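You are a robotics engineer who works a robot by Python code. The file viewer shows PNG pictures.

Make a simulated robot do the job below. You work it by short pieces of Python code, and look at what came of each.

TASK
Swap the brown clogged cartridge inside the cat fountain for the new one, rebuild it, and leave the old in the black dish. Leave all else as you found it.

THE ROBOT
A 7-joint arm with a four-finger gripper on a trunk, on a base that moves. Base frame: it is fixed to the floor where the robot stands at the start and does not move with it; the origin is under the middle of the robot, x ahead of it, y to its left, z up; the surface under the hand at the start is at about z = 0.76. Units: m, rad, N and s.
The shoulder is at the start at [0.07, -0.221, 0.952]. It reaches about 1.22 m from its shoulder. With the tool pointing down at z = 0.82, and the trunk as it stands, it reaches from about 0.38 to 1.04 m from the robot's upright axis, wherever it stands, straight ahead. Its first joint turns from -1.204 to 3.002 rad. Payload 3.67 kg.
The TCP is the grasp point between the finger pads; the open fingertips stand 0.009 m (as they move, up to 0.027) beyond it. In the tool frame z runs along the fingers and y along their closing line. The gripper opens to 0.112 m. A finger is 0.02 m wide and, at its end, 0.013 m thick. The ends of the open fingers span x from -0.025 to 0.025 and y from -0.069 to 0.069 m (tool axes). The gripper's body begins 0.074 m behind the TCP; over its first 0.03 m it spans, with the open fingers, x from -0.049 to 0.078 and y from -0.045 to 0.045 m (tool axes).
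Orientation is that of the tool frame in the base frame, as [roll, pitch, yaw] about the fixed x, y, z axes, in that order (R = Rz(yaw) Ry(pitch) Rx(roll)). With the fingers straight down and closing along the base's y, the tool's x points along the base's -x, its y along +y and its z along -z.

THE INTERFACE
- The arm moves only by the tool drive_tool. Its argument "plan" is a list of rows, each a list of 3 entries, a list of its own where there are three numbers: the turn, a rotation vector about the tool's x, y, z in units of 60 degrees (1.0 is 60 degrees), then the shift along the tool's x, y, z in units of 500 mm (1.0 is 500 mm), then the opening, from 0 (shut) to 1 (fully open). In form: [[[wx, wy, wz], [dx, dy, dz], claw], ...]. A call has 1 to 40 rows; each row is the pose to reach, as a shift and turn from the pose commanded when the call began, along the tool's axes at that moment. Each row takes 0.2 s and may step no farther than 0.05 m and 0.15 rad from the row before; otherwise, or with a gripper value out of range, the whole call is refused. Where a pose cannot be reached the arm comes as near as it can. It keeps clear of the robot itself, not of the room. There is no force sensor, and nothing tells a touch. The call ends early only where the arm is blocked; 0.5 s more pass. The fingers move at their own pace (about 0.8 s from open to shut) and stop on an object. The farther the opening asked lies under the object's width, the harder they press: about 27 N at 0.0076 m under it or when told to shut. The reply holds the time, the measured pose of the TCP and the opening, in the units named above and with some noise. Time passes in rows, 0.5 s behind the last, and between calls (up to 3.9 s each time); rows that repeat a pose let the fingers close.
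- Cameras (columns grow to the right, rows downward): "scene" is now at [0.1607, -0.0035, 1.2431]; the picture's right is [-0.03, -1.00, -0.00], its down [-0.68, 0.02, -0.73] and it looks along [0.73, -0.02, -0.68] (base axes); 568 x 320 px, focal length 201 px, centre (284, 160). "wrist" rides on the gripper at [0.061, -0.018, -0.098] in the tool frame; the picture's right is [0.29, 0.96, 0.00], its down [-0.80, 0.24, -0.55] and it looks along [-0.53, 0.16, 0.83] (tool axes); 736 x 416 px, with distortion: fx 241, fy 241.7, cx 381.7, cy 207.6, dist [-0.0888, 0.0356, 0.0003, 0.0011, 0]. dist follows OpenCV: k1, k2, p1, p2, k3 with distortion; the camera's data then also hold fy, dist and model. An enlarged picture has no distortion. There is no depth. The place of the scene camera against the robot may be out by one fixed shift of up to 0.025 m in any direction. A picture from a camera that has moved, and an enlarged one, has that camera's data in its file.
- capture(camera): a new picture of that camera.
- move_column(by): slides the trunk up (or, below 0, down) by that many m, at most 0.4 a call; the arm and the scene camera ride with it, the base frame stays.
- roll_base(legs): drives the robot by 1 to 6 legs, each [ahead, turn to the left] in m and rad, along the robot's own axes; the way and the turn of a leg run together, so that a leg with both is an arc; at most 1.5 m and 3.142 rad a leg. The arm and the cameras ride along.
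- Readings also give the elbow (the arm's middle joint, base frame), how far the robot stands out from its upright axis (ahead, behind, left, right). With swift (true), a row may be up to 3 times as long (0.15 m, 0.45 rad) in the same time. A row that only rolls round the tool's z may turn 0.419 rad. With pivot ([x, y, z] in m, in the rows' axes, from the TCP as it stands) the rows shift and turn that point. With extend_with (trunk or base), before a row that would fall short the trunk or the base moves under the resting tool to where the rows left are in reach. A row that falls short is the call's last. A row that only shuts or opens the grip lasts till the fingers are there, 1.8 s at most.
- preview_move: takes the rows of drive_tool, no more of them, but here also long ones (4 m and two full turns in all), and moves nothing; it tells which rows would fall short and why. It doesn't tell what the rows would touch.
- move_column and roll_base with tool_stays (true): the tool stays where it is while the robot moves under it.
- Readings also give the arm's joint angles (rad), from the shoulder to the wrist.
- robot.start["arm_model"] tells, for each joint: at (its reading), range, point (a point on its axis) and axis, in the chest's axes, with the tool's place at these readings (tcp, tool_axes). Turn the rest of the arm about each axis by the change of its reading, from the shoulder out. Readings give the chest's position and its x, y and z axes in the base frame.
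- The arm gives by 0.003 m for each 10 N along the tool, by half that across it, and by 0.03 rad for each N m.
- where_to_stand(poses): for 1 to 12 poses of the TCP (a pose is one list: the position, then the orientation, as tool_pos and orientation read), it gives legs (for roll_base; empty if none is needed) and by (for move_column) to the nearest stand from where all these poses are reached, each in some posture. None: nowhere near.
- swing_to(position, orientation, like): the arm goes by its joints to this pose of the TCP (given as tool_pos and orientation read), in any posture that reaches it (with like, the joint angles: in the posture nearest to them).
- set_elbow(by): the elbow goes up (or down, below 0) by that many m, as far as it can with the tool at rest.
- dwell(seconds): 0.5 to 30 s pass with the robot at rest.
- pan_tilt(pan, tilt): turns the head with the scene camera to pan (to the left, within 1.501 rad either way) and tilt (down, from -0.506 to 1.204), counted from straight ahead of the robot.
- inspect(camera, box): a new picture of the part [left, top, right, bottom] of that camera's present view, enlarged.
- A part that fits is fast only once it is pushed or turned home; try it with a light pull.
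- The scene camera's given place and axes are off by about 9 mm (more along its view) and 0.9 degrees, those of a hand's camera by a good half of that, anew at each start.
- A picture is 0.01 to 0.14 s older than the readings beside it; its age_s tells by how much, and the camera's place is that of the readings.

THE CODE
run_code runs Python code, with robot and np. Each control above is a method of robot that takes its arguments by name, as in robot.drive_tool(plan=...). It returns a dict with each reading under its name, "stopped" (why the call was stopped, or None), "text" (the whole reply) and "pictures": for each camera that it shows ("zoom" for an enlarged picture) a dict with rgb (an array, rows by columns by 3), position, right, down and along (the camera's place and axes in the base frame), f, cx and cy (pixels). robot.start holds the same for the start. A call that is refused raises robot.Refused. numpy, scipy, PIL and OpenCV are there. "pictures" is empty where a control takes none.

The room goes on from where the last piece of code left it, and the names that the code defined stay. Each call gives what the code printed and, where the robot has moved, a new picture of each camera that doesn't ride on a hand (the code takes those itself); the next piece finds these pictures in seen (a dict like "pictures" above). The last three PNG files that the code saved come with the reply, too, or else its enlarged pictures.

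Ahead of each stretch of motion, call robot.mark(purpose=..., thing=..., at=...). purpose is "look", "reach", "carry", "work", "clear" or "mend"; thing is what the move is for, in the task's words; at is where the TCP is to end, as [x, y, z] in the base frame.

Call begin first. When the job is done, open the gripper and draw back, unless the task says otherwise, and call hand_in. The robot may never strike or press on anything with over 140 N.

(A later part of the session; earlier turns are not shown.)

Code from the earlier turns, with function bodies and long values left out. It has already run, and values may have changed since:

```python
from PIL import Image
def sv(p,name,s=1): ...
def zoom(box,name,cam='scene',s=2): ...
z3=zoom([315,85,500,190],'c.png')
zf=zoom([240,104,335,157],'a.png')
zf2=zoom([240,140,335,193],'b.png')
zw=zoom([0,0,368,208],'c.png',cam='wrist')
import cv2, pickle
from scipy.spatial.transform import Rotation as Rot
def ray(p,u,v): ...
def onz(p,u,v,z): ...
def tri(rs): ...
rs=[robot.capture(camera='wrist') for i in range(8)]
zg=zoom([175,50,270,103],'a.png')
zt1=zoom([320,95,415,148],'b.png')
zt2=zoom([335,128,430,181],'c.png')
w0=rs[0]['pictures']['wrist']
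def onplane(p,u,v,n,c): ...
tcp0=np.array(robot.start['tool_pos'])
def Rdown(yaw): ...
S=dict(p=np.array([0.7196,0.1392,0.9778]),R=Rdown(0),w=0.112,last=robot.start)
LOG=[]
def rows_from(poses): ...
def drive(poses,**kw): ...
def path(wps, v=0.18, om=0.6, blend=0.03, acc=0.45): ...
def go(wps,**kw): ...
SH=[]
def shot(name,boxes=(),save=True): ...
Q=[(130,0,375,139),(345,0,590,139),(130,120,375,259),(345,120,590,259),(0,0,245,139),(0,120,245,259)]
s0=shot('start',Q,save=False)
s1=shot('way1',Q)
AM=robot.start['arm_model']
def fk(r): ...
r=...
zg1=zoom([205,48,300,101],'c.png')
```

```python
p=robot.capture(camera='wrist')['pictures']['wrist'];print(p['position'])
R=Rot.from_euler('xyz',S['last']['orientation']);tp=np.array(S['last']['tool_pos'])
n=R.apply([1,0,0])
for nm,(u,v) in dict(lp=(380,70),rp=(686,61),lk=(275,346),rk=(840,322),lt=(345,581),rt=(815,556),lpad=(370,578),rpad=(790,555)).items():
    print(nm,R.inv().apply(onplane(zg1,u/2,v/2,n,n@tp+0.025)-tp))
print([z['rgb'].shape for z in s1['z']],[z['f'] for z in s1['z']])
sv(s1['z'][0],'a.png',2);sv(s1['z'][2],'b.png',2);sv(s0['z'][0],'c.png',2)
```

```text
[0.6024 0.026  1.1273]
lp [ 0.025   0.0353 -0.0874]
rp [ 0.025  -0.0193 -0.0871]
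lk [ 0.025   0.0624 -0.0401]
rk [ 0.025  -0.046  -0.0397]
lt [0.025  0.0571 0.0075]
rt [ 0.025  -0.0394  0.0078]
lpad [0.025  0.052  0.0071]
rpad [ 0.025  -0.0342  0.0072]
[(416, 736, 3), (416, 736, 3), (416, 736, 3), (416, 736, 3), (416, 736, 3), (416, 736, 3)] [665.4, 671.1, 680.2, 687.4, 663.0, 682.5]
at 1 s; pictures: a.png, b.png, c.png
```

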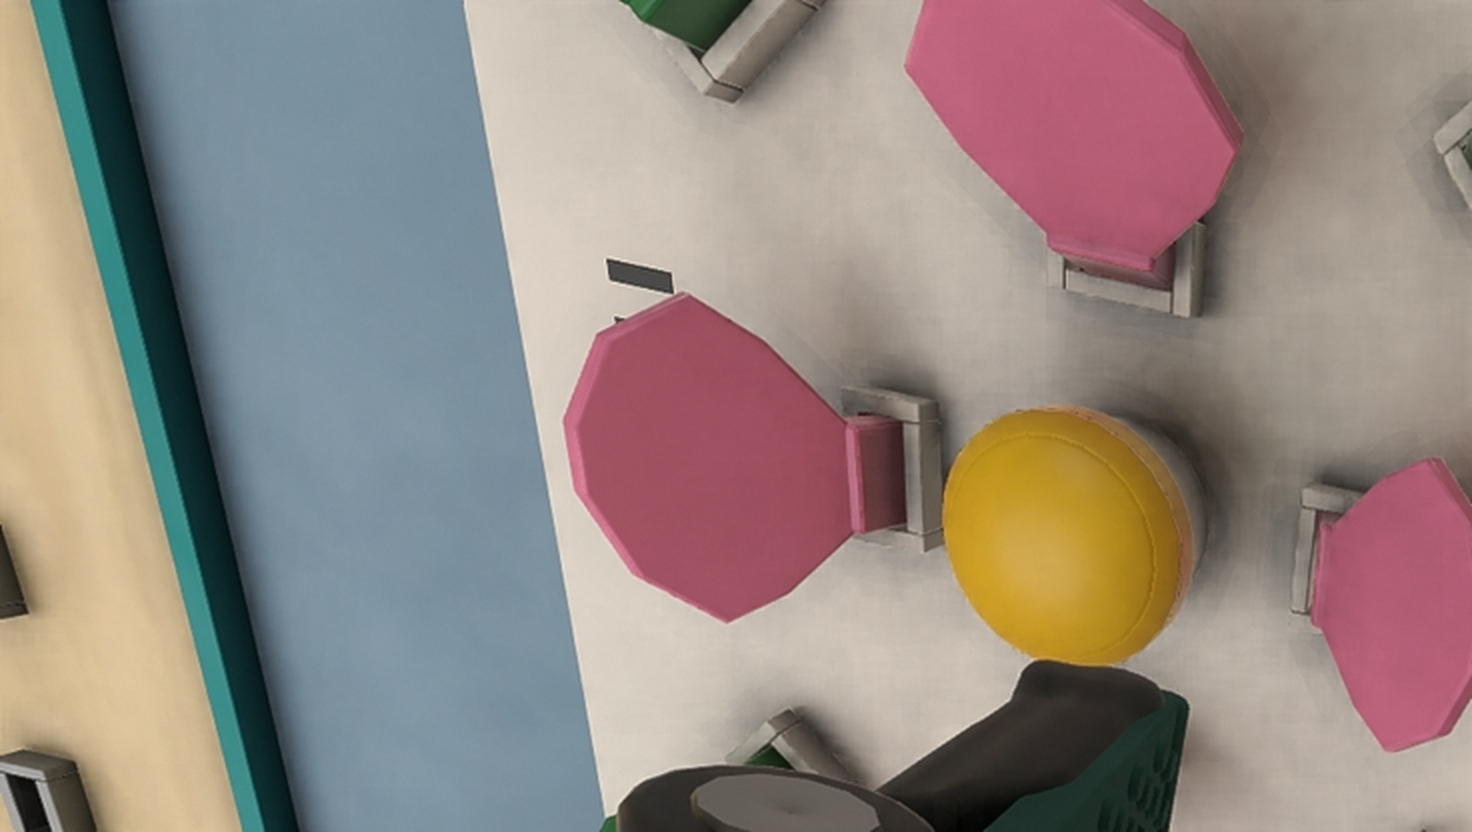

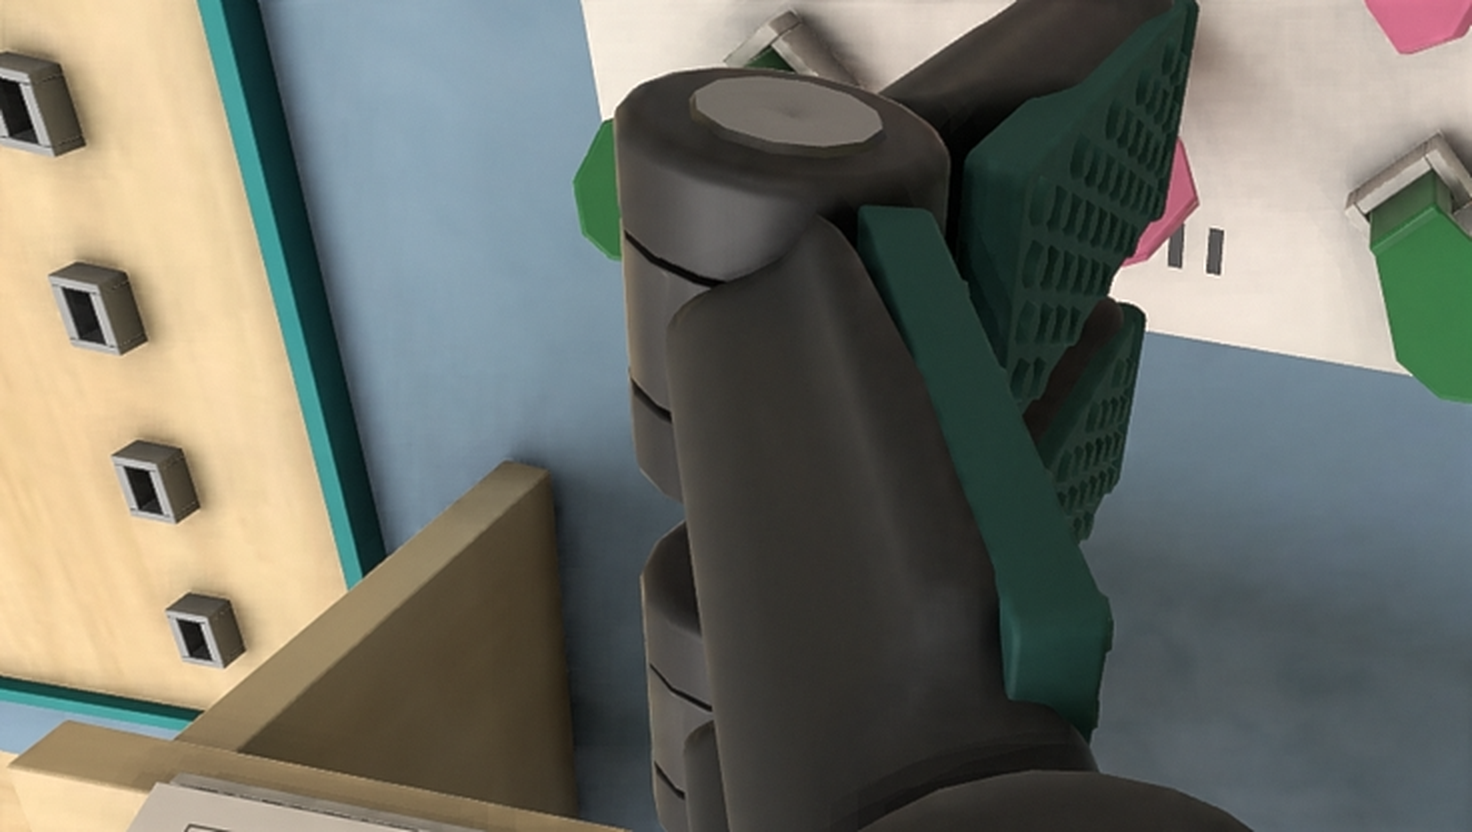

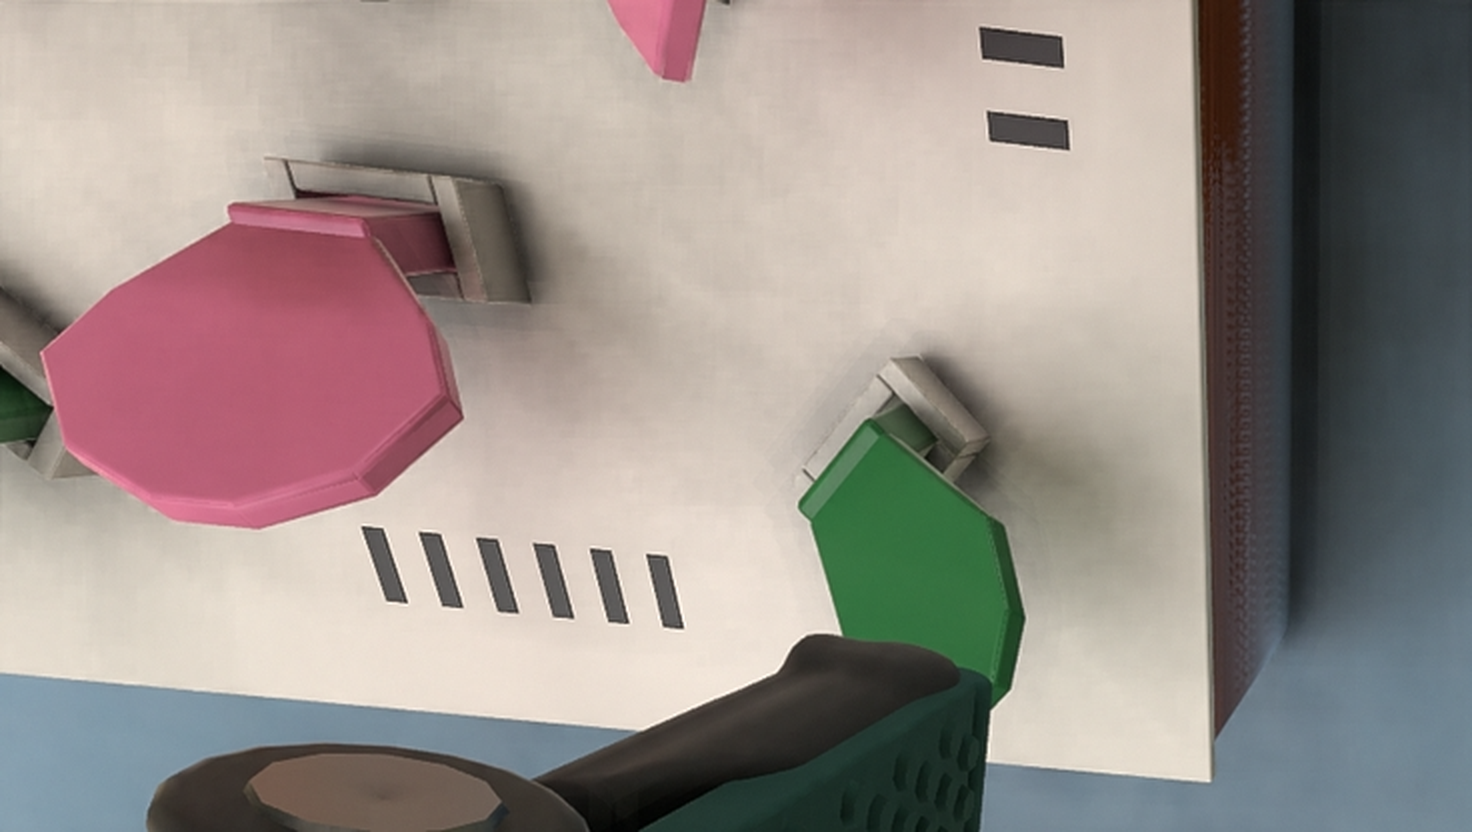

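```python
from scipy import ndimage as ndi
from scipy.optimize import least_squares
def blobs(p,thr=105,amin=12,amax=3000):
    im=p['rgb'].astype(float);g=im.mean(2);sat=im.max(2)-im.min(2)
    m=(g<thr)&(sat<28);L,n=ndi.label(m);out=[]
    for i,sl in enumerate(ndi.find_objects(L)):
        mm=L==i+1;a=mm.sum()
        if a<amin or a>amax: continue
        if sl[0].start<3 or sl[1].start<3 or sl[0].stop>g.shape[0]-3 or sl[1].stop>g.shape[1]-3: continue
        d2=ndi.binary_dilation(mm,iterations=2);ring=ndi.binary_dilation(d2,iterations=2)&~d2
        if g[ring].min()<125 or sat[ring].max()>45: continue
        bg=np.median(g[ring]);fg=np.percentile(g[mm],30)
        wgt=np.clip((bg-g)/(bg-fg),0,1)*d2
        yy,xx=np.nonzero(d2);ww=wgt[yy,xx]
        out.append((xx@ww/ww.sum(),yy@ww/ww.sum(),a))
    return out
def tolid(P,c,yaw): return Rot.from_euler('z',-yaw).apply(P-np.array(c))
for nm,p in [('zf',zf)]+[('s0',z) for z in s0['z'][:2]]+[('s1',z) for z in s1['z'][:4]]:
    print(nm,[tuple(np.round(tolid(onz(p,u,v,0.88),[0.653,-0.018,0.88],0.194)[:2]*1000,1).tolist()) for u,v,a in blobs(p)])
print([ (z['cx'],z['cy']) for z in s1['z']])
```

```text
zf [(78.2, 11.8), (78.3, 19.6), (20.8, -77.1), (13.0, -77.1), (5.3, -77.3), (-2.5, -77.3), (-10.3, -77.4), (20.8, 76.5), (13.0, 76.3), (5.1, 76.2), (-2.7, 76.1), (-10.5, 75.9), (-75.6, -20.9), (-75.6, -13.1), (-75.6, -5.4), (-75.6, 2.4), (-75.5, 18.0)]
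s0 [(10.5, 80.2), (17.7, 80.2), (71.5, -9.1), (71.4, -1.9), (71.4, 5.4), (71.4, 12.6), (71.3, 19.9), (71.3, 27.1)]
s0 []
s1 []
s1 [(-23.7, 71.5), (-8.9, 71.6), (-1.5, 71.7), (5.9, 71.7), (13.4, 71.8)]
s1 [(68.5, 17.5), (125.8, -200.3)]
s1 []
[(746.5, 606.1), (116.1, 608.1), (754.7, 262.2), (108.5, 262.6), (1086.3, 604.0), (1108.6, 262.2)]
at 1 s; pictures: none, as the robot has not moved
```

```python
def blobs(p,amin=12,amax=4000):
    im=p['rgb'].astype(float);g=im.mean(2);sat=im.max(2)-im.min(2)
    m=(g<112)&(sat<25);L,n=ndi.label(m);out=[]
    for i,sl in enumerate(ndi.find_objects(L)):
        mm=L==i+1;a=mm.sum()
        if a<amin or a>amax: continue
        if sl[0].start<3 or sl[1].start<3 or sl[0].stop>g.shape[0]-3 or sl[1].stop>g.shape[1]-3: continue
        d2=ndi.binary_dilation(mm,iterations=2);ring=ndi.binary_dilation(d2,iterations=1)&~d2
        if g[ring].min()<118 or sat[ring].max()>42: continue
        bg=np.median(g[ring]);fg=np.percentile(g[mm],50)
        wgt=np.clip((bg-8-g)/(bg-16-fg),0,1)*d2
        yy,xx=np.nonzero(d2);ww=wgt[yy,xx]
        out.append((xx@ww/ww.sum(),yy@ww/ww.sum(),a))
    return out
def camR(p):
    M=np.c_[p['right'],p['down'],p['along']];return Rot.from_matrix(M)
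def corr(p,d):
    # picture with camera pose corrected by d (shift and turn in camera axes)
    q=dict(p);R=camR(p);q['position']=np.array(p['position'])+R.apply(d[:3]);M=(R*Rot.from_rotvec(d[3:6])).as_matrix()
    q['right'],q['down'],q['along']=M[:,0],M[:,1],M[:,2];return q
def proj(p,X):
    X=np.atleast_2d(X)-np.array(p['position']);x=X@np.array(p['right']);y=X@np.array(p['down']);z=X@np.array(p['along']);x=x/z;y=y/z
    if 'dist' in p and p['dist'] is not None:
        k1,k2,p1,p2,k3=p['dist'];r2=x*x+y*y;c=1+k1*r2+k2*r2**2
        xd=x*c+2*p1*x*y+p2*(r2+2*x*x);yd=y*c+p1*(r2+2*y*y)+2*p2*x*y
        return np.c_[xd*p['f']+p['cx'],yd*p['fy']+p['cy']]
    return np.c_[x*p['f']+p['cx'],y*p['f']+p['cy']]
for z in (0.85,0.86,0.87):
  print(z)
  for nm,p in [('s0',z_) for z_ in s0['z'][:1]]+[('s1',z_) for z_ in s1['z'][:4]]:
    print(nm,[tuple(np.round(tolid(onz(p,u,v,z),[0.653,-0.018,0.88],0.194)[:2]*1000,1).tolist()) for u,v,a in blobs(p)])
```

```text
0.85
s0 [(7.3, 71.7), (15.6, 71.8), (77.7, -31.3), (77.6, -23.0), (77.5, -14.6), (77.5, -6.2), (77.5, 2.1), (77.4, 10.5)]
s1 []
s1 [(-109.9, 229.4), (-21.6, 73.8), (-5.0, 73.9), (3.3, 74.0), (11.7, 74.0), (20.0, 74.1)]
s1 [(81.8, 13.2), (146.1, -231.1), (193.1, -233.9), (240.2, -236.8)]
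s1 []
0.86
s0 [(8.4, 74.6), (16.3, 74.6), (75.6, -23.9), (75.5, -15.9), (75.5, -7.9), (75.5, 0.1), (75.4, 8.1), (75.4, 16.0)]
s1 []
s1 [(-107.4, 223.0), (-22.3, 73.0), (-6.3, 73.1), (1.7, 73.2), (9.7, 73.2), (17.8, 73.3)]
s1 [(77.4, 14.6), (139.4, -220.8), (184.7, -223.6), (230.0, -226.3)]
s1 []
0.87
s0 [(9.5, 77.4), (17.1, 77.4), (73.5, -16.5), (73.5, -8.9), (73.4, -1.3), (73.4, 6.3), (73.4, 14.0), (73.3, 21.6)]
s1 []
s1 [(-105.0, 216.7), (-23.0, 72.3), (-7.6, 72.4), (0.1, 72.4), (7.8, 72.5), (15.6, 72.6)]
s1 [(72.9, 16.0), (132.6, -210.6), (176.2, -213.2), (219.9, -215.9)]
s1 []
at 1 s; pictures: none, as the robot has not moved
```

```python
def slotpos(j,k,a,s): return Rot.from_euler('z',j*np.pi/2).apply([a,(k-2.5)*s,0])
def match_slots(p,c,yaw,a,s,tol=0.0035):
    out=[]
    for u,v,ar in blobs(p):
        L=tolid(onz(p,u,v,c[2]),c,yaw)
        dd=[(np.linalg.norm(L-slotpos(j,k,a,s)),j,k) for j in range(4) for k in range(6)];d,j,k=min(dd)
        if d<tol: out.append((u,v,('slot',j,k)))
    return out
OBS=[]  # (camkey, picture, u, v, point)
for p in (zf,zf2):
    for u,v,pt in match_slots(p,[0.654,-0.0185,0.88],0.194,0.0768,0.0078): OBS.append(('scene',p,u,v,pt))
for i,s in enumerate(SH):
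    for p in s['z']:
        for u,v,pt in match_slots(p,[0.652,-0.0238,0.857],0.194,0.079,0.0081): OBS.append((i,p,u,v,pt))
# corners: 0 far-left,1 near-left,2 near-right,3 far-right
def add(key,p,u,v,pt,s=2): OBS.append((key,p,(u+0.5)/s-0.5,(v+0.5)/s-0.5,pt))
add('scene',zf,100,238,('cor',0));add('scene',zf,773,156,('cor',3));add('scene',zf,1029,583,('cor',2));add('scene',zf2,192,286,('cor',1))
add(0,s0['z'][0],1212,781,('cor',0));add(0,zw,386,452,('cor',3))
print(len(OBS),[ (o[0],o[4]) for o in OBS])
def sockets(p):
    im=p['rgb'].astype(float);g=im.mean(2)
    return None
sv(s1['z'][4],'a.png',2);sv(s1['z'][5],'b.png',2);sv(s0['z'][5],'c.png',2)
```

```text
52 [('scene', ('slot', 0, 4)), ('scene', ('slot', 0, 5)), ('scene', ('slot', 3, 5)), ('scene', ('slot', 3, 4)), ('scene', ('slot', 3, 3)), ('scene', ('slot', 3, 2)), ('scene', ('slot', 3, 1)), ('scene', ('slot', 1, 0)), ('scene', ('slot', 1, 1)), ('scene', ('slot', 1, 2)), ('scene', ('slot', 1, 3)), ('scene', ('slot', 1, 4)), ('scene', ('slot', 2, 5)), ('scene', ('slot', 2, 4)), ('scene', ('slot', 2, 3)), ('scene', ('slot', 2, 2)), ('scene', ('slot', 2, 1)), ('scene', ('slot', 2, 0)), ('scene', ('slot', 1, 3)), ('scene', ('slot', 1, 4)), ('scene', ('slot', 2, 5)), ('scene', ('slot', 2, 4)), ('scene', ('slot', 2, 3)), ('scene', ('slot', 2, 2)), ('scene', ('slot', 2, 1)), ('scene', ('slot', 2, 0)), (0, ('slot', 1, 1)), (0, ('slot', 1, 0)), (0, ('slot', 0, 0)), (0, ('slot', 0, 1)), (0, ('slot', 0, 2)), (0, ('slot', 0, 3)), (0, ('slot', 0, 4)), (0, ('slot', 0, 5)), (0, ('slot', 0, 0)), (0, ('slot', 0, 1)), (0, ('slot', 0, 2)), (0, ('slot', 0, 3)), (0, ('slot', 0, 4)), (0, ('slot', 0, 5)), (1, ('slot', 1, 5)), (1, ('slot', 1, 3)), (1, ('slot', 1, 2)), (1, ('slot', 1, 1)), (1, ('slot', 1, 0)), (1, ('slot', 0, 5)), ('scene',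 ('cor', 0)), ('scene', ('cor', 3)), ('scene', ('cor', 2)), ('scene', ('cor', 1)), (0, ('cor', 0)), (0, ('cor', 3))]
at 1 s; pictures: a.png, b.png, c.png
```

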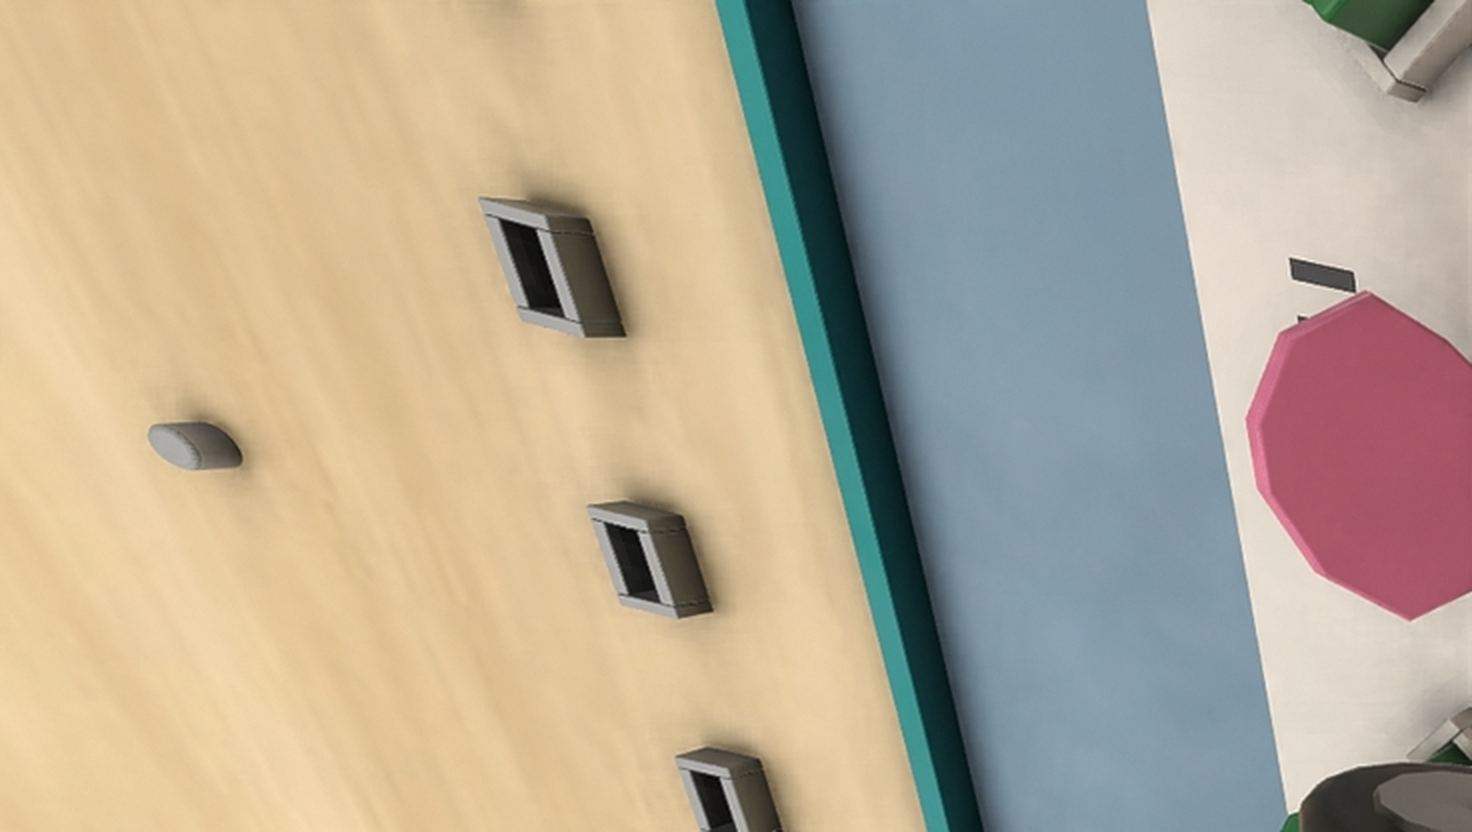

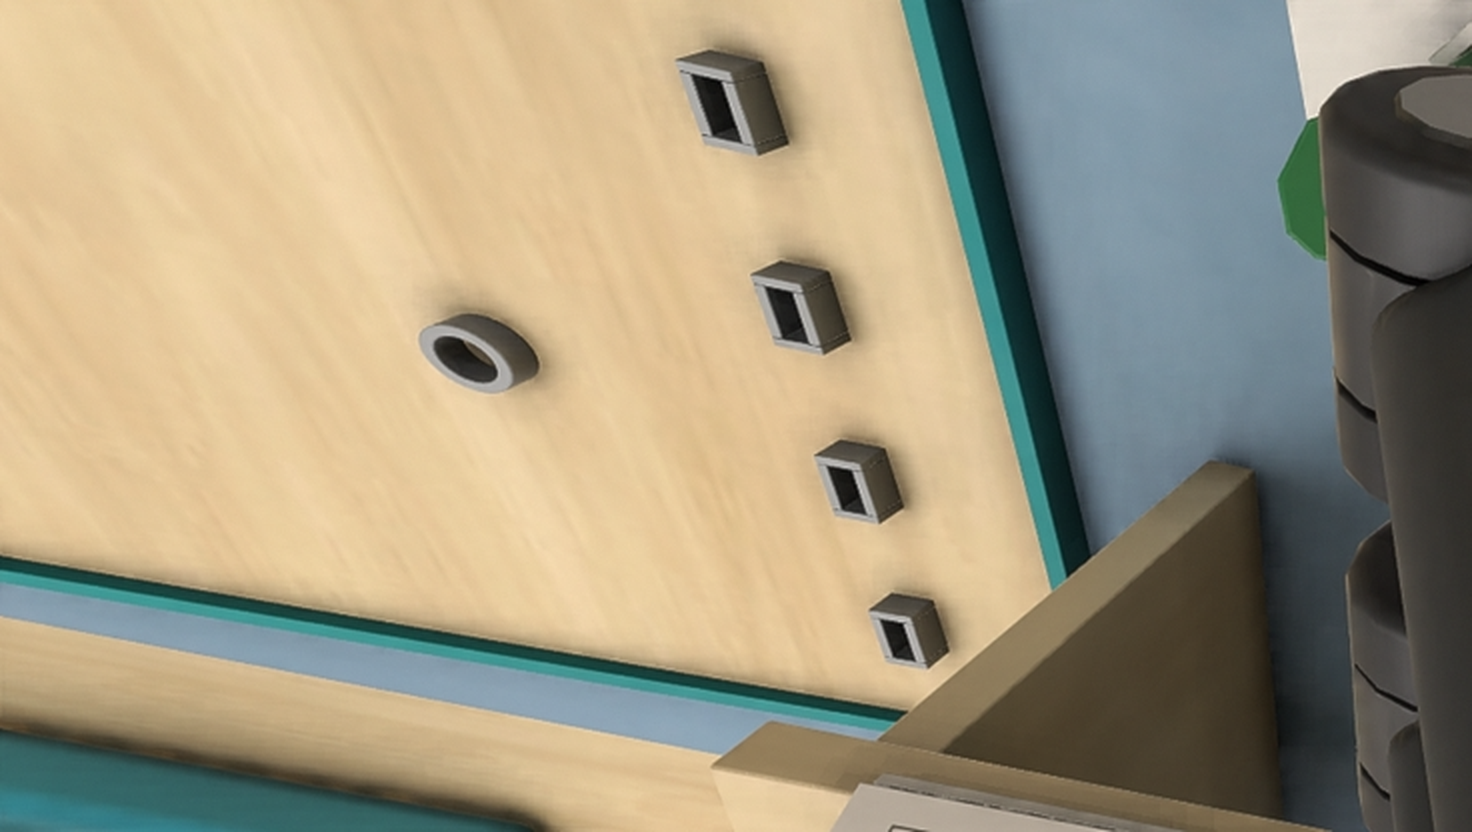

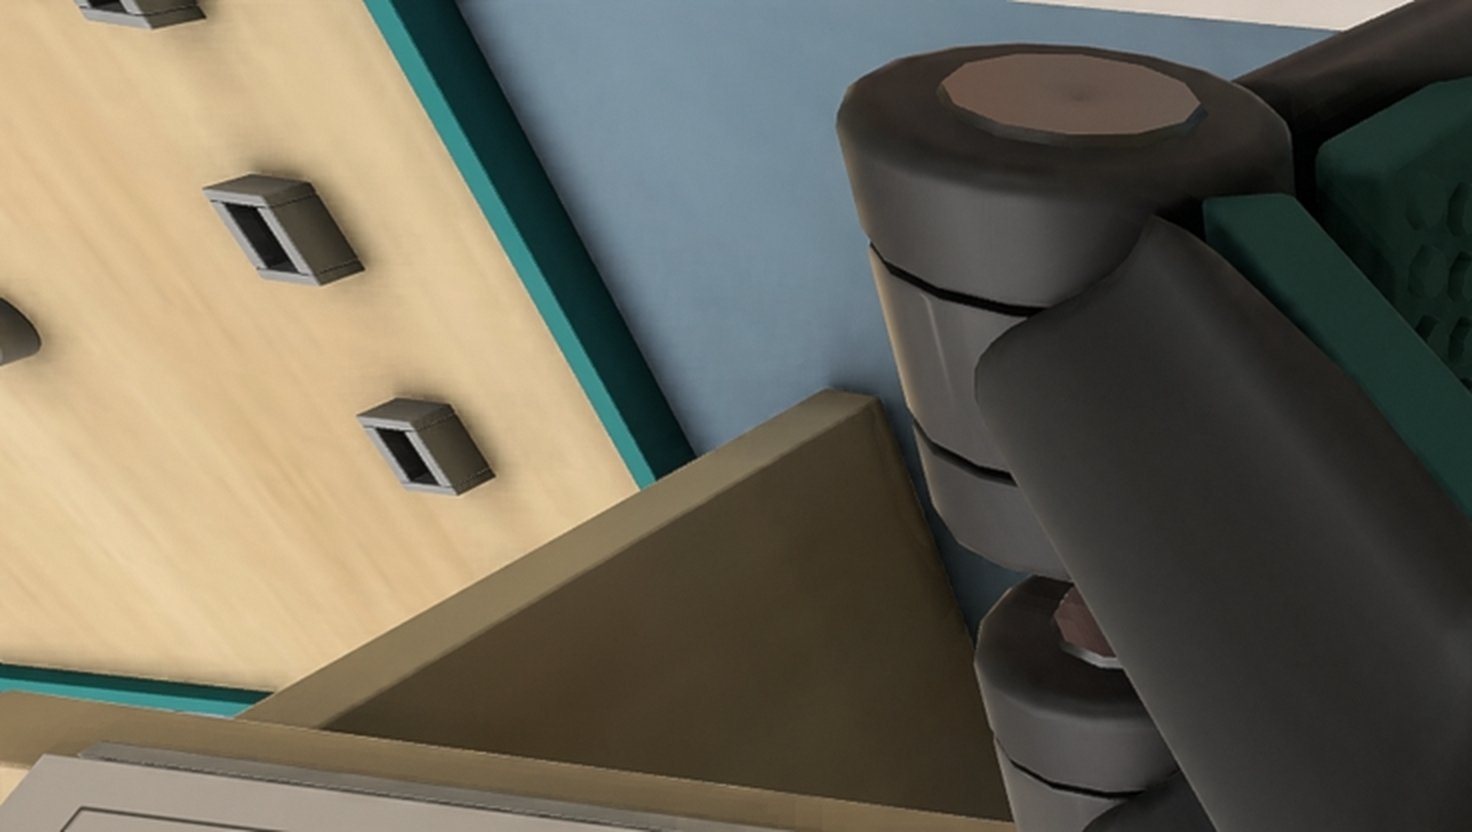

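```python
for n,(u,v) in dict(s1=(136,119),s2=(189,192),s3=(247,273),s4=(311,362),s5=(381,461),s6=(461,572),ring=(443,206),peg=(649,442)).items(): add('scene',zt1,u,v,('pt',n))
for n,(u,v) in dict(s7=(371,302),s8=(471,443)).items(): add('scene',zt2,u,v,('pt',n))
for n,(u,v) in dict(s6=(530,266),s5=(633,561),peg=(175,446)).items(): add(1,s1['z'][4],u,v,('pt',n))
for n,(u,v) in dict(s4=(715,103),s3=(787,310),s2=(845,484),s1=(897,634),ring=(466,358)).items(): add(1,s1['z'][5],u,v,('pt',n))
for n,(u,v) in dict(s2=(263,235),s1=(401,452)).items(): add(0,s0['z'][5],u,v,('pt',n))
CORS=np.array([[1,1,0],[-1,1,0],[-1,-1,0],[1,-1,0]])
def BA(OBS,sp=0.0004,sr=0.0015,verbose=True):
    names=sorted({o[4][1] for o in OBS if o[4][0]=='pt'});keys=sorted({o[0] for o in OBS if o[0]!='scene'})
    x0=np.r_[0.652,-0.024,0.857,0.194,0.079,0.0081,0.104,np.zeros(12),np.zeros(6*len(keys))]
    for n in names:
        o=[o for o in OBS if o[4]==('pt',n)][-1];x0=np.r_[x0,onz(o[1],o[2],o[3],0.775)]
    def unpack(x):
        return dict(c=x[:3],yaw=x[3],a=x[4],s=x[5],h=x[6],ds=x[7:13],dw=x[13:19],dk={k:x[19+6*i:25+6*i] for i,k in enumerate(keys)},pts={n:x[19+6*len(keys)+3*i:22+6*len(keys)+3*i] for i,n in enumerate(names)})
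    def res(x):
        M=unpack(x);Rl=Rot.from_euler('z',M['yaw']);out=[];cache={}
        for key,p,u,v,pt in OBS:
            if id(p) not in cache: cache[id(p)]=corr(p,M['ds'] if key=='scene' else M['dw']+M['dk'][key])
            if pt[0]=='slot': X=M['c']+Rl.apply(slotpos(pt[1],pt[2],M['a'],M['s']))
            elif pt[0]=='cor': X=M['c']+Rl.apply(CORS[pt[1]]*M['h'])
            else: X=M['pts'][pt[1]]
            out+=list((proj(cache[id(p)],X)[0]-[u,v])/(0.35 if pt[0]=='slot' else 0.6))
        out+=list(M['ds'][:3]/0.02)+list(M['ds'][3:]/0.012)+list(M['dw'][:3]/0.0035)+list(M['dw'][3:]/0.006)
        for k in keys: out+=list(M['dk'][k][:3]/sp)+list(M['dk'][k][3:]/sr)
        ss=[n for n in names if n[0]=='s' and n[1].isdigit()]
        zm=np.mean([M['pts'][n][2] for n in ss]);out+=[(M['pts'][n][2]-zm)/0.0001 for n in ss]
        return np.array(out)
    sol=least_squares(res,x0,x_scale=0.001,loss='soft_l1',f_scale=2);M=unpack(sol.x)
    cov=np.linalg.inv(sol.jac.T@sol.jac);sd=unpack(np.sqrt(np.diag(cov)))
    if verbose:
        print('rms',np.sqrt(np.mean(sol.fun[:2*len(OBS)]**2)),'max',np.abs(sol.fun[:2*len(OBS)]).max())
        for k in ('c','yaw','a','s','h','ds','dw'): print(k,np.round(M[k],4),'+-',np.round(sd[k],4))
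        for k in keys: print('shot',k,M['dk'][k]*1000)
        for n in names: print(n,M['pts'][n],sd['pts'][n])
    M['res']=sol.fun
    return M
M=BA(OBS)
print(corr(zf,M['ds'])['position']-zf['position'])
```

```text
rms 9.621072971341576 max 82.89401756243744
c [ 0.648  -0.0326  0.8535] +- [0.0038 0.0048 0.0051]
yaw 0.194 +- 0.006
a 0.0807 +- 0.0013
s 0.0082 +- 0.0001
h 0.1021 +- 0.0016
ds [ 0.0068  0.0267 -0.0162 -0.0003  0.0117  0.0026] +- [0.0057 0.0054 0.0083 0.001  0.0043 0.0041]
dw [-0.0053 -0.     -0.0003  0.0121 -0.0076  0.0079] +- [0.0047 0.0034 0.0034 0.0064 0.0045 0.0053]
shot 0 [ 0.0934 -2.0716  0.1465 -4.2064  4.5407 -5.0433]
shot 1 [ -0.1508   2.0707  -0.1509  23.0539 -11.6904  39.6027]
peg [ 0.7623 -0.3898  0.7846] [0.0049 0.0086 0.006 ]
ring [ 0.9054 -0.3649  0.7896] [0.0063 0.0084 0.006 ]
s1 [ 0.9681 -0.2694  0.7888] [0.0069 0.0073 0.006 ]
s2 [ 0.9129 -0.2764  0.7889] [0.0065 0.0072 0.006 ]
s3 [ 0.8624 -0.2828  0.7888] [0.0055 0.0072 0.006 ]
s4 [ 0.8076 -0.2899  0.7888] [0.005  0.0073 0.006 ]
s5 [ 0.7529 -0.2965  0.7888] [0.0046 0.0073 0.006 ]
s6 [ 0.697  -0.3037  0.7887] [0.0044 0.0074 0.006 ]
s7 [ 0.634  -0.3118  0.7888] [0.0044 0.0075 0.006 ]
s8 [ 0.5764 -0.319   0.7888] [0.0046 0.0075 0.006 ]
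[-0.0303 -0.0058 -0.0085]
at 1 s; pictures: none, as the robot has not moved
```

```python
for i,o in enumerate(OBS):
    e=M['res'][2*i:2*i+2]
    if np.abs(e).max()>2.5: print(o[0],o[4],e)
M=BA([o for o in OBS if o[4][0]!='cor'])
```

```text
1 ('slot', 1, 5) [-9.6854 -1.0823]
1 ('slot', 1, 3) [-3.5758 -0.2447]
1 ('slot', 1, 0) [4.1973 1.2645]
1 ('slot', 0, 5) [19.4107 24.7685]
scene ('pt', 's1') [9.0498 9.7601]
scene ('pt', 's2') [7.8219 8.9764]
scene ('pt', 's5') [-3.476  -5.5075]
scene ('pt', 's6') [-6.3926 -8.961 ]
1 ('pt', 's2') [ 0.0564 -7.0541]
0 ('pt', 's2') [ 0.9975 82.894 ]
0 ('pt', 's1') [-0.3418 68.8526]
Traceback (most recent call last):
  File "code15", line 5, in <module>
    M=BA([o for o in OBS if o[4][0]!='cor'])
  File "code14", line 29, in BA
    cov=np.linalg.inv(sol.jac.T@sol.jac);sd=unpack(np.sqrt(np.diag(cov)))
numpy.linalg.LinAlgError: Singular matrix
at 1 s; pictures: none, as the robot has not moved
```

```python
for o in OBS:
    if o[4][0]=='pt': print(o[0],o[4],onz(o[1],o[2],o[3],0.77),onz(o[1],o[2],o[3],0.76))
for s in SH:
    for z in s['z']: print({k:v for k,v in z.items() if k!='rgb'})
```

```text
scene ('pt', 's1') [ 1.0607 -0.2644  0.77  ] [ 1.0797 -0.2699  0.76  ]
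scene ('pt', 's2') [ 1.0006 -0.273   0.77  ] [ 1.0183 -0.2787  0.76  ]
scene ('pt', 's3') [ 0.9398 -0.2814  0.77  ] [ 0.9563 -0.2873  0.76  ]
scene ('pt', 's4') [ 0.8793 -0.2899  0.77  ] [ 0.8945 -0.2959  0.76  ]
scene ('pt', 's5') [ 0.8187 -0.298   0.77  ] [ 0.8326 -0.3042  0.76  ]
scene ('pt', 's6') [ 0.7577 -0.3066  0.77  ] [ 0.7703 -0.313   0.76  ]
scene ('pt', 'ring') [ 0.9866 -0.3695  0.77  ] [ 1.0041 -0.3772  0.76  ]
scene ('pt', 'peg') [ 0.8268 -0.3924  0.77  ] [ 0.8409 -0.4006  0.76  ]
scene ('pt', 's7') [ 0.6968 -0.3151  0.77  ] [ 0.7081 -0.3216  0.76  ]
scene ('pt', 's8') [ 0.6358 -0.3232  0.77  ] [ 0.6458 -0.33    0.76  ]
1 ('pt', 's6') [ 0.7292 -0.311   0.77  ] [ 0.7327 -0.3204  0.76  ]
1 ('pt', 's5') [ 0.7891 -0.3024  0.77  ] [ 0.7943 -0.3116  0.76  ]
1 ('pt', 'peg') [ 0.8015 -0.396   0.77  ] [ 0.8071 -0.4078  0.76  ]
1 ('pt', 's4') [ 0.8483 -0.2946  0.77  ] [ 0.8552 -0.3036  0.76  ]
1 ('pt', 's3') [ 0.9081 -0.2862  0.77  ] [ 0.9167 -0.2949  0.76  ]
1 ('pt', 's2') [ 0.9678 -0.2785  0.77  ] [ 0.978  -0.2871  0.76  ]
1 ('pt', 's1') [ 1.0275 -0.2702  0.77  ] [ 1.0394 -0.2785  0.76  ]
1 ('pt', 'ring') [ 0.9608 -0.3743  0.77  ] [ 0.9709 -0.3855  0.76  ]
0 ('pt', 's2') [ 0.9051 -0.2851  0.77  ] [ 0.9132 -0.2984  0.76  ]
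0 ('pt', 's1') [ 0.9649 -0.2788  0.77  ] [ 0.975  -0.2919  0.76  ]
{'position': array([0.6578, 0.1205, 1.0747]), 'right': array([-0.2865,  0.9581, -0.0004]), 'down': array([0.798 , 0.2389, 0.5533]), 'along': array([ 0.5301,  0.1582, -0.833 ]), 'f': 665.4, 'cx': 746.5, 'cy': 606.1, 'age_s': 0.043}
{'position': array([0.6578, 0.1205, 1.0747]), 'right': array([-0.2865,  0.9581, -0.0004]), 'down': array([0.798 , 0.2389, 0.5533]), 'along': array([ 0.5301,  0.1582, -0.833 ]), 'f': 671.1, 'cx': 116.1, 'cy': 608.1, 'age_s': 0.043}
{'position': array([0.6578, 0.1205, 1.0747]), 'right': array([-0.2865,  0.9581, -0.0004]), 'down': array([0.798 , 0.2389, 0.5533]), 'along': array([ 0.5301,  0.1582, -0.833 ]), 'f': 680.2, 'cx': 754.7, 'cy': 262.2, 'age_s': 0.043}
{'position': array([0.6578, 0.1205, 1.0747]), 'right': array([-0.2865,  0.9581, -0.0004]), 'down': array([0.798 , 0.2389, 0.5533]), 'along': array([ 0.5301,  0.1582, -0.833 ]), 'f': 687.4, 'cx': 108.5, 'cy': 262.6, 'age_s': 0.043}
{'position': array([0.6578, 0.1205, 1.0747]), 'right': array([-0.2865,  0.9581, -0.0004]), 'down': array([0.798 , 0.2389, 0.5533]), 'along': array([ 0.5301,  0.1582, -0.833 ]), 'f': 663.0, 'cx': 1086.3, 'cy': 604.0, 'age_s': 0.043}
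{'position': array([0.6578, 0.1205, 1.0747]), 'right': array([-0.2865,  0.9581, -0.0004]), 'down': array([0.798 , 0.2389, 0.5533]), 'along': array([ 0.5301,  0.1582, -0.833 ]), 'f': 682.5, 'cx': 1108.6, 'cy': 262.2, 'age_s': 0.043}
{'position': array([0.6024, 0.026 , 1.1273]), 'right': array([-0.3826,  0.9239,  0.0017]), 'down': array([0.7706, 0.3181, 0.5522]), 'along': array([ 0.5095,  0.2125, -0.8337]), 'f': 665.4, 'cx': 746.5, 'cy': 606.1, 'age_s': 0.046}
{'position': array([0.6024, 0.026 , 1.1273]), 'right': array([-0.3826,  0.9239,  0.0017]), 'down': array([0.7706, 0.3181, 0.5522]), 'along': array([ 0.5095,  0.2125, -0.8337]), 'f': 671.1, 'cx': 116.1, 'cy': 608.1, 'age_s': 0.046}
{'position': array([0.6024, 0.026 , 1.1273]), 'right': array([-0.3826,  0.9239,  0.0017]), 'down': array([0.7706, 0.3181, 0.5522]), 'along': array([ 0.5095,  0.2125, -0.8337]), 'f': 680.2, 'cx': 754.7, 'cy': 262.2, 'age_s': 0.046}
{'position': array([0.6024, 0.026 , 1.1273]), 'right': array([-0.3826,  0.9239,  0.0017]), 'down': array([0.7706, 0.3181, 0.5522]), 'along': array([ 0.5095,  0.2125, -0.8337]), 'f': 687.4, 'cx': 108.5, 'cy': 262.6, 'age_s': 0.046}
{'position': array([0.6024, 0.026 , 1.1273]), 'right': array([-0.3826,  0.9239,  0.0017]), 'down': array([0.7706, 0.3181, 0.5522]), 'along': array([ 0.5095,  0.2125, -0.8337]), 'f': 663.0, 'cx': 1086.3, 'cy': 604.0, 'age_s': 0.046}
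{'position': array([0.6024, 0.026 , 1.1273]), 'right': array([-0.3826,  0.9239,  0.0017]), 'down': array([0.7706, 0.3181, 0.5522]), 'along': array([ 0.5095,  0.2125, -0.8337]), 'f': 682.5, 'cx': 1108.6, 'cy': 262.2, 'age_s': 0.046}
at 1 s; pictures: none, as the robot has not moved
```

```python
for i,o in enumerate(OBS):
    if o[0]==0 and o[4][0]=='pt': OBS[i]=o[:4]+(('pt',{'s2':'s3','s1':'s2'}[o[4][1]]),)
M=BA(OBS)
print(corr(zf,M['ds'])['position']-zf['position'])
for i,o in enumerate(OBS):
    e=M['res'][2*i:2*i+2]
    if np.abs(e).max()>2.5: print(o[0],o[4],e)
zc=corr(zf,M['ds'])
def draw(p,curves,name,s=2,col=(0,255,255)):
    im=np.array(Image.fromarray(p['rgb']).resize((p['rgb'].shape[1]*s,p['rgb'].shape[0]*s),Image.LANCZOS))
    for c in curves:
        uv=(proj(p,np.array(c))+0.5)*s-0.5
        if len(uv)==1: cv2.circle(im,tuple(np.round(uv[0]*16).astype(int).tolist()),32,col,1,cv2.LINE_AA,4)
        else: cv2.polylines(im,[np.round(uv*16).astype(np.int32)],False,col,1,cv2.LINE_AA,4)
    Image.fromarray(im).save(name)
def circ(c,r,n=48): t=np.linspace(0,2*np.pi,n+1);return np.array(c)+r*np.c_[np.cos(t),np.sin(t),0*t]
c=M['c']
cur=[circ(c,0.015),circ(c+[0,0,0.036],0.018),circ(c+[0,0,0.048],0.018)]
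draw(zc,cur,'a.png');draw(corr(s1['z'][0],M['dw']+M['dk'][1]),cur,'b.png')
```

```text
rms 0.5134687494803127 max 2.4768944951343506
c [ 0.6519 -0.0205  0.8596] +- [0.0033 0.0034 0.0039]
yaw 0.2046 +- 0.0044
a 0.079 +- 0.0006
s 0.008 +- 0.0001
h 0.0999 +- 0.0007
ds [-0.0003  0.019  -0.0046  0.0007  0.0045 -0.0054] +- [0.0044 0.0041 0.0051 0.0009 0.0033 0.0031]
dw [ 0.0019  0.0008  0.0002 -0.0006  0.0065 -0.0024] +- [0.0035 0.0034 0.0034 0.0025 0.0027 0.0038]
shot 0 [-0.0283  0.5766 -0.2183 -0.0469 -0.4507 -0.6142]
shot 1 [ 0.0526 -0.5574  0.2216  0.0072  0.8324  0.4609]
peg [ 0.8023 -0.3897  0.7686] [0.0036 0.0043 0.0043]
ring [ 0.9616 -0.3677  0.7679] [0.004  0.0044 0.0043]
s1 [ 1.0228 -0.2602  0.7726] [0.0041 0.0039 0.0042]
s2 [ 0.964  -0.269   0.7727] [0.0038 0.0039 0.0042]
s3 [ 0.9053 -0.2765  0.7726] [0.0036 0.0038 0.0042]
s4 [ 0.8461 -0.2853  0.7726] [0.0035 0.0038 0.0042]
s5 [ 0.7876 -0.2933  0.7726] [0.0034 0.0039 0.0042]
s6 [ 0.7285 -0.3021  0.7726] [0.0034 0.0039 0.0042]
s7 [ 0.6684 -0.3101  0.7726] [0.0036 0.004  0.0042]
s8 [ 0.6089 -0.3181  0.7726] [0.0036 0.0041 0.0042]
[-0.0163  0.0008 -0.0108]
at 1 s; pictures: a.png, b.png
```

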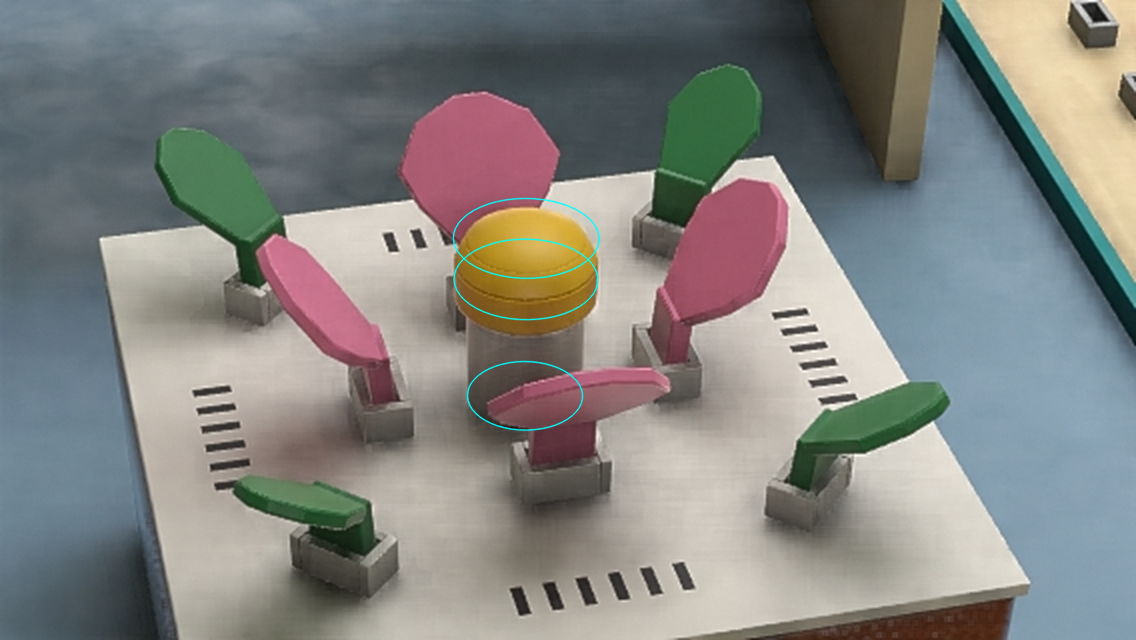

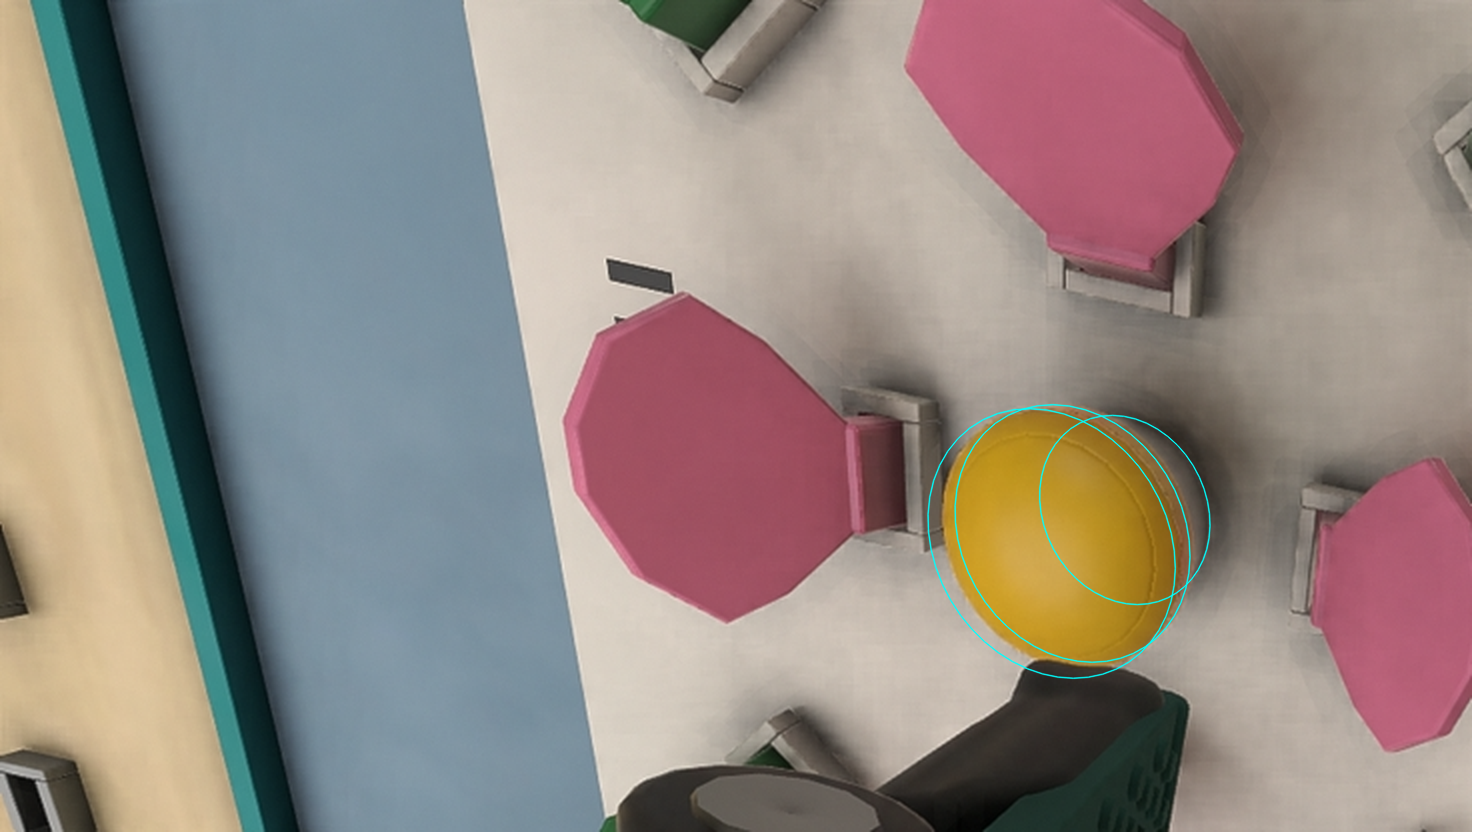

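```python
w1=corr(s1['z'][0],M['dw']+M['dk'][1])
def T2(a,ua,b,ub):
    X,e=tri([ray(a,ua[0]/2-.25,ua[1]/2-.25),ray(b,ub[0]/2-.25,ub[1]/2-.25)]);return X,e
for nm,ua,ub in [('stem top near',(680,322),(853,418)),('stem top far',(661,289),(858,532)),('sock near in',(663,371),(936,402)),('sock far in',(633,325),(925,551)),('petal tip near',(772,183),(599,335)),('tip far',(741,180),(567,425)),('side',(757,298),(686,294))]:
    X,e=T2(zc,ua,w1,ub);print(nm,tolid(X,M['c'],M['yaw'])*1000,np.round(e[0]*1000,2))
YAW=0.2
robot.mark(purpose='reach',thing='yellow cap of the fountain',at=[0.652,-0.021,0.92])
r=go([([0.652,-0.0205,0.985],Rdown(YAW),0.047)],v=0.15)
Q2=[(260,60,444,164),(400,60,584,164),(260,140,444,244),(400,140,584,244),(130,0,375,139),(345,0,590,139),(130,120,375,259),(0,0,245,139),(0,120,245,259),(240,230,485,369),(440,230,685,369)]
s2=shot('abovecap',Q2)
zg2=zoom([240,55,335,108],'a.png')
print(r['text'])
```

```text
stem top near [ -8.502  -38.1554  22.43  ] 0.37
stem top far [  8.1116 -38.2748  21.7391] 0.04
sock near in [-11.9967 -31.4128   9.9692] 2.24
sock far in [ 11.3378 -32.0056   9.2459] 0.06
petal tip near [-16.8389 -54.8791  64.5448] 2.29
tip far [ -5.6271 -55.7713  61.9558] 3.26
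side [-21.3323 -54.2948  36.1006] 0.38
t 2.9 stopped None pos [0.6529, -0.0211, 0.993] err mm [ 0.9 -0.6  8. ] rot err mrad [5.0814 3.0753 1.5871] w 0.0469
t: 2.9
tool_pos: [0.6529, -0.0211, 0.993]
orientation: [3.136, -0.002, -2.94]
width: 0.0469
joint angles: [2.784, 0.056, 0.456, 1.834, -0.232, -1.019, 0.337]
elbow: [0.2816, -0.232, 1.4275]
joints allow a turn about the tool's z of: [1.396, -4.014]
trunk travel left (down, up): [-0.4, 0.44]
robot x, y, heading: [-0.0019, 0.0006, 0.001]
stands out: [0.721, 0.28, 0.3, 0.314]
chest position: [0.0011, -0.0003, 0.9623]
chest axes: [[1.0, 0.0001, -0.0004], [-0.0001, 1.0, 0.0009], [0.0004, -0.0009, 1.0]]
head pan, tilt: [-0.031, 0.749]
at 3 s; pictures: scene, w.png, a.png
```

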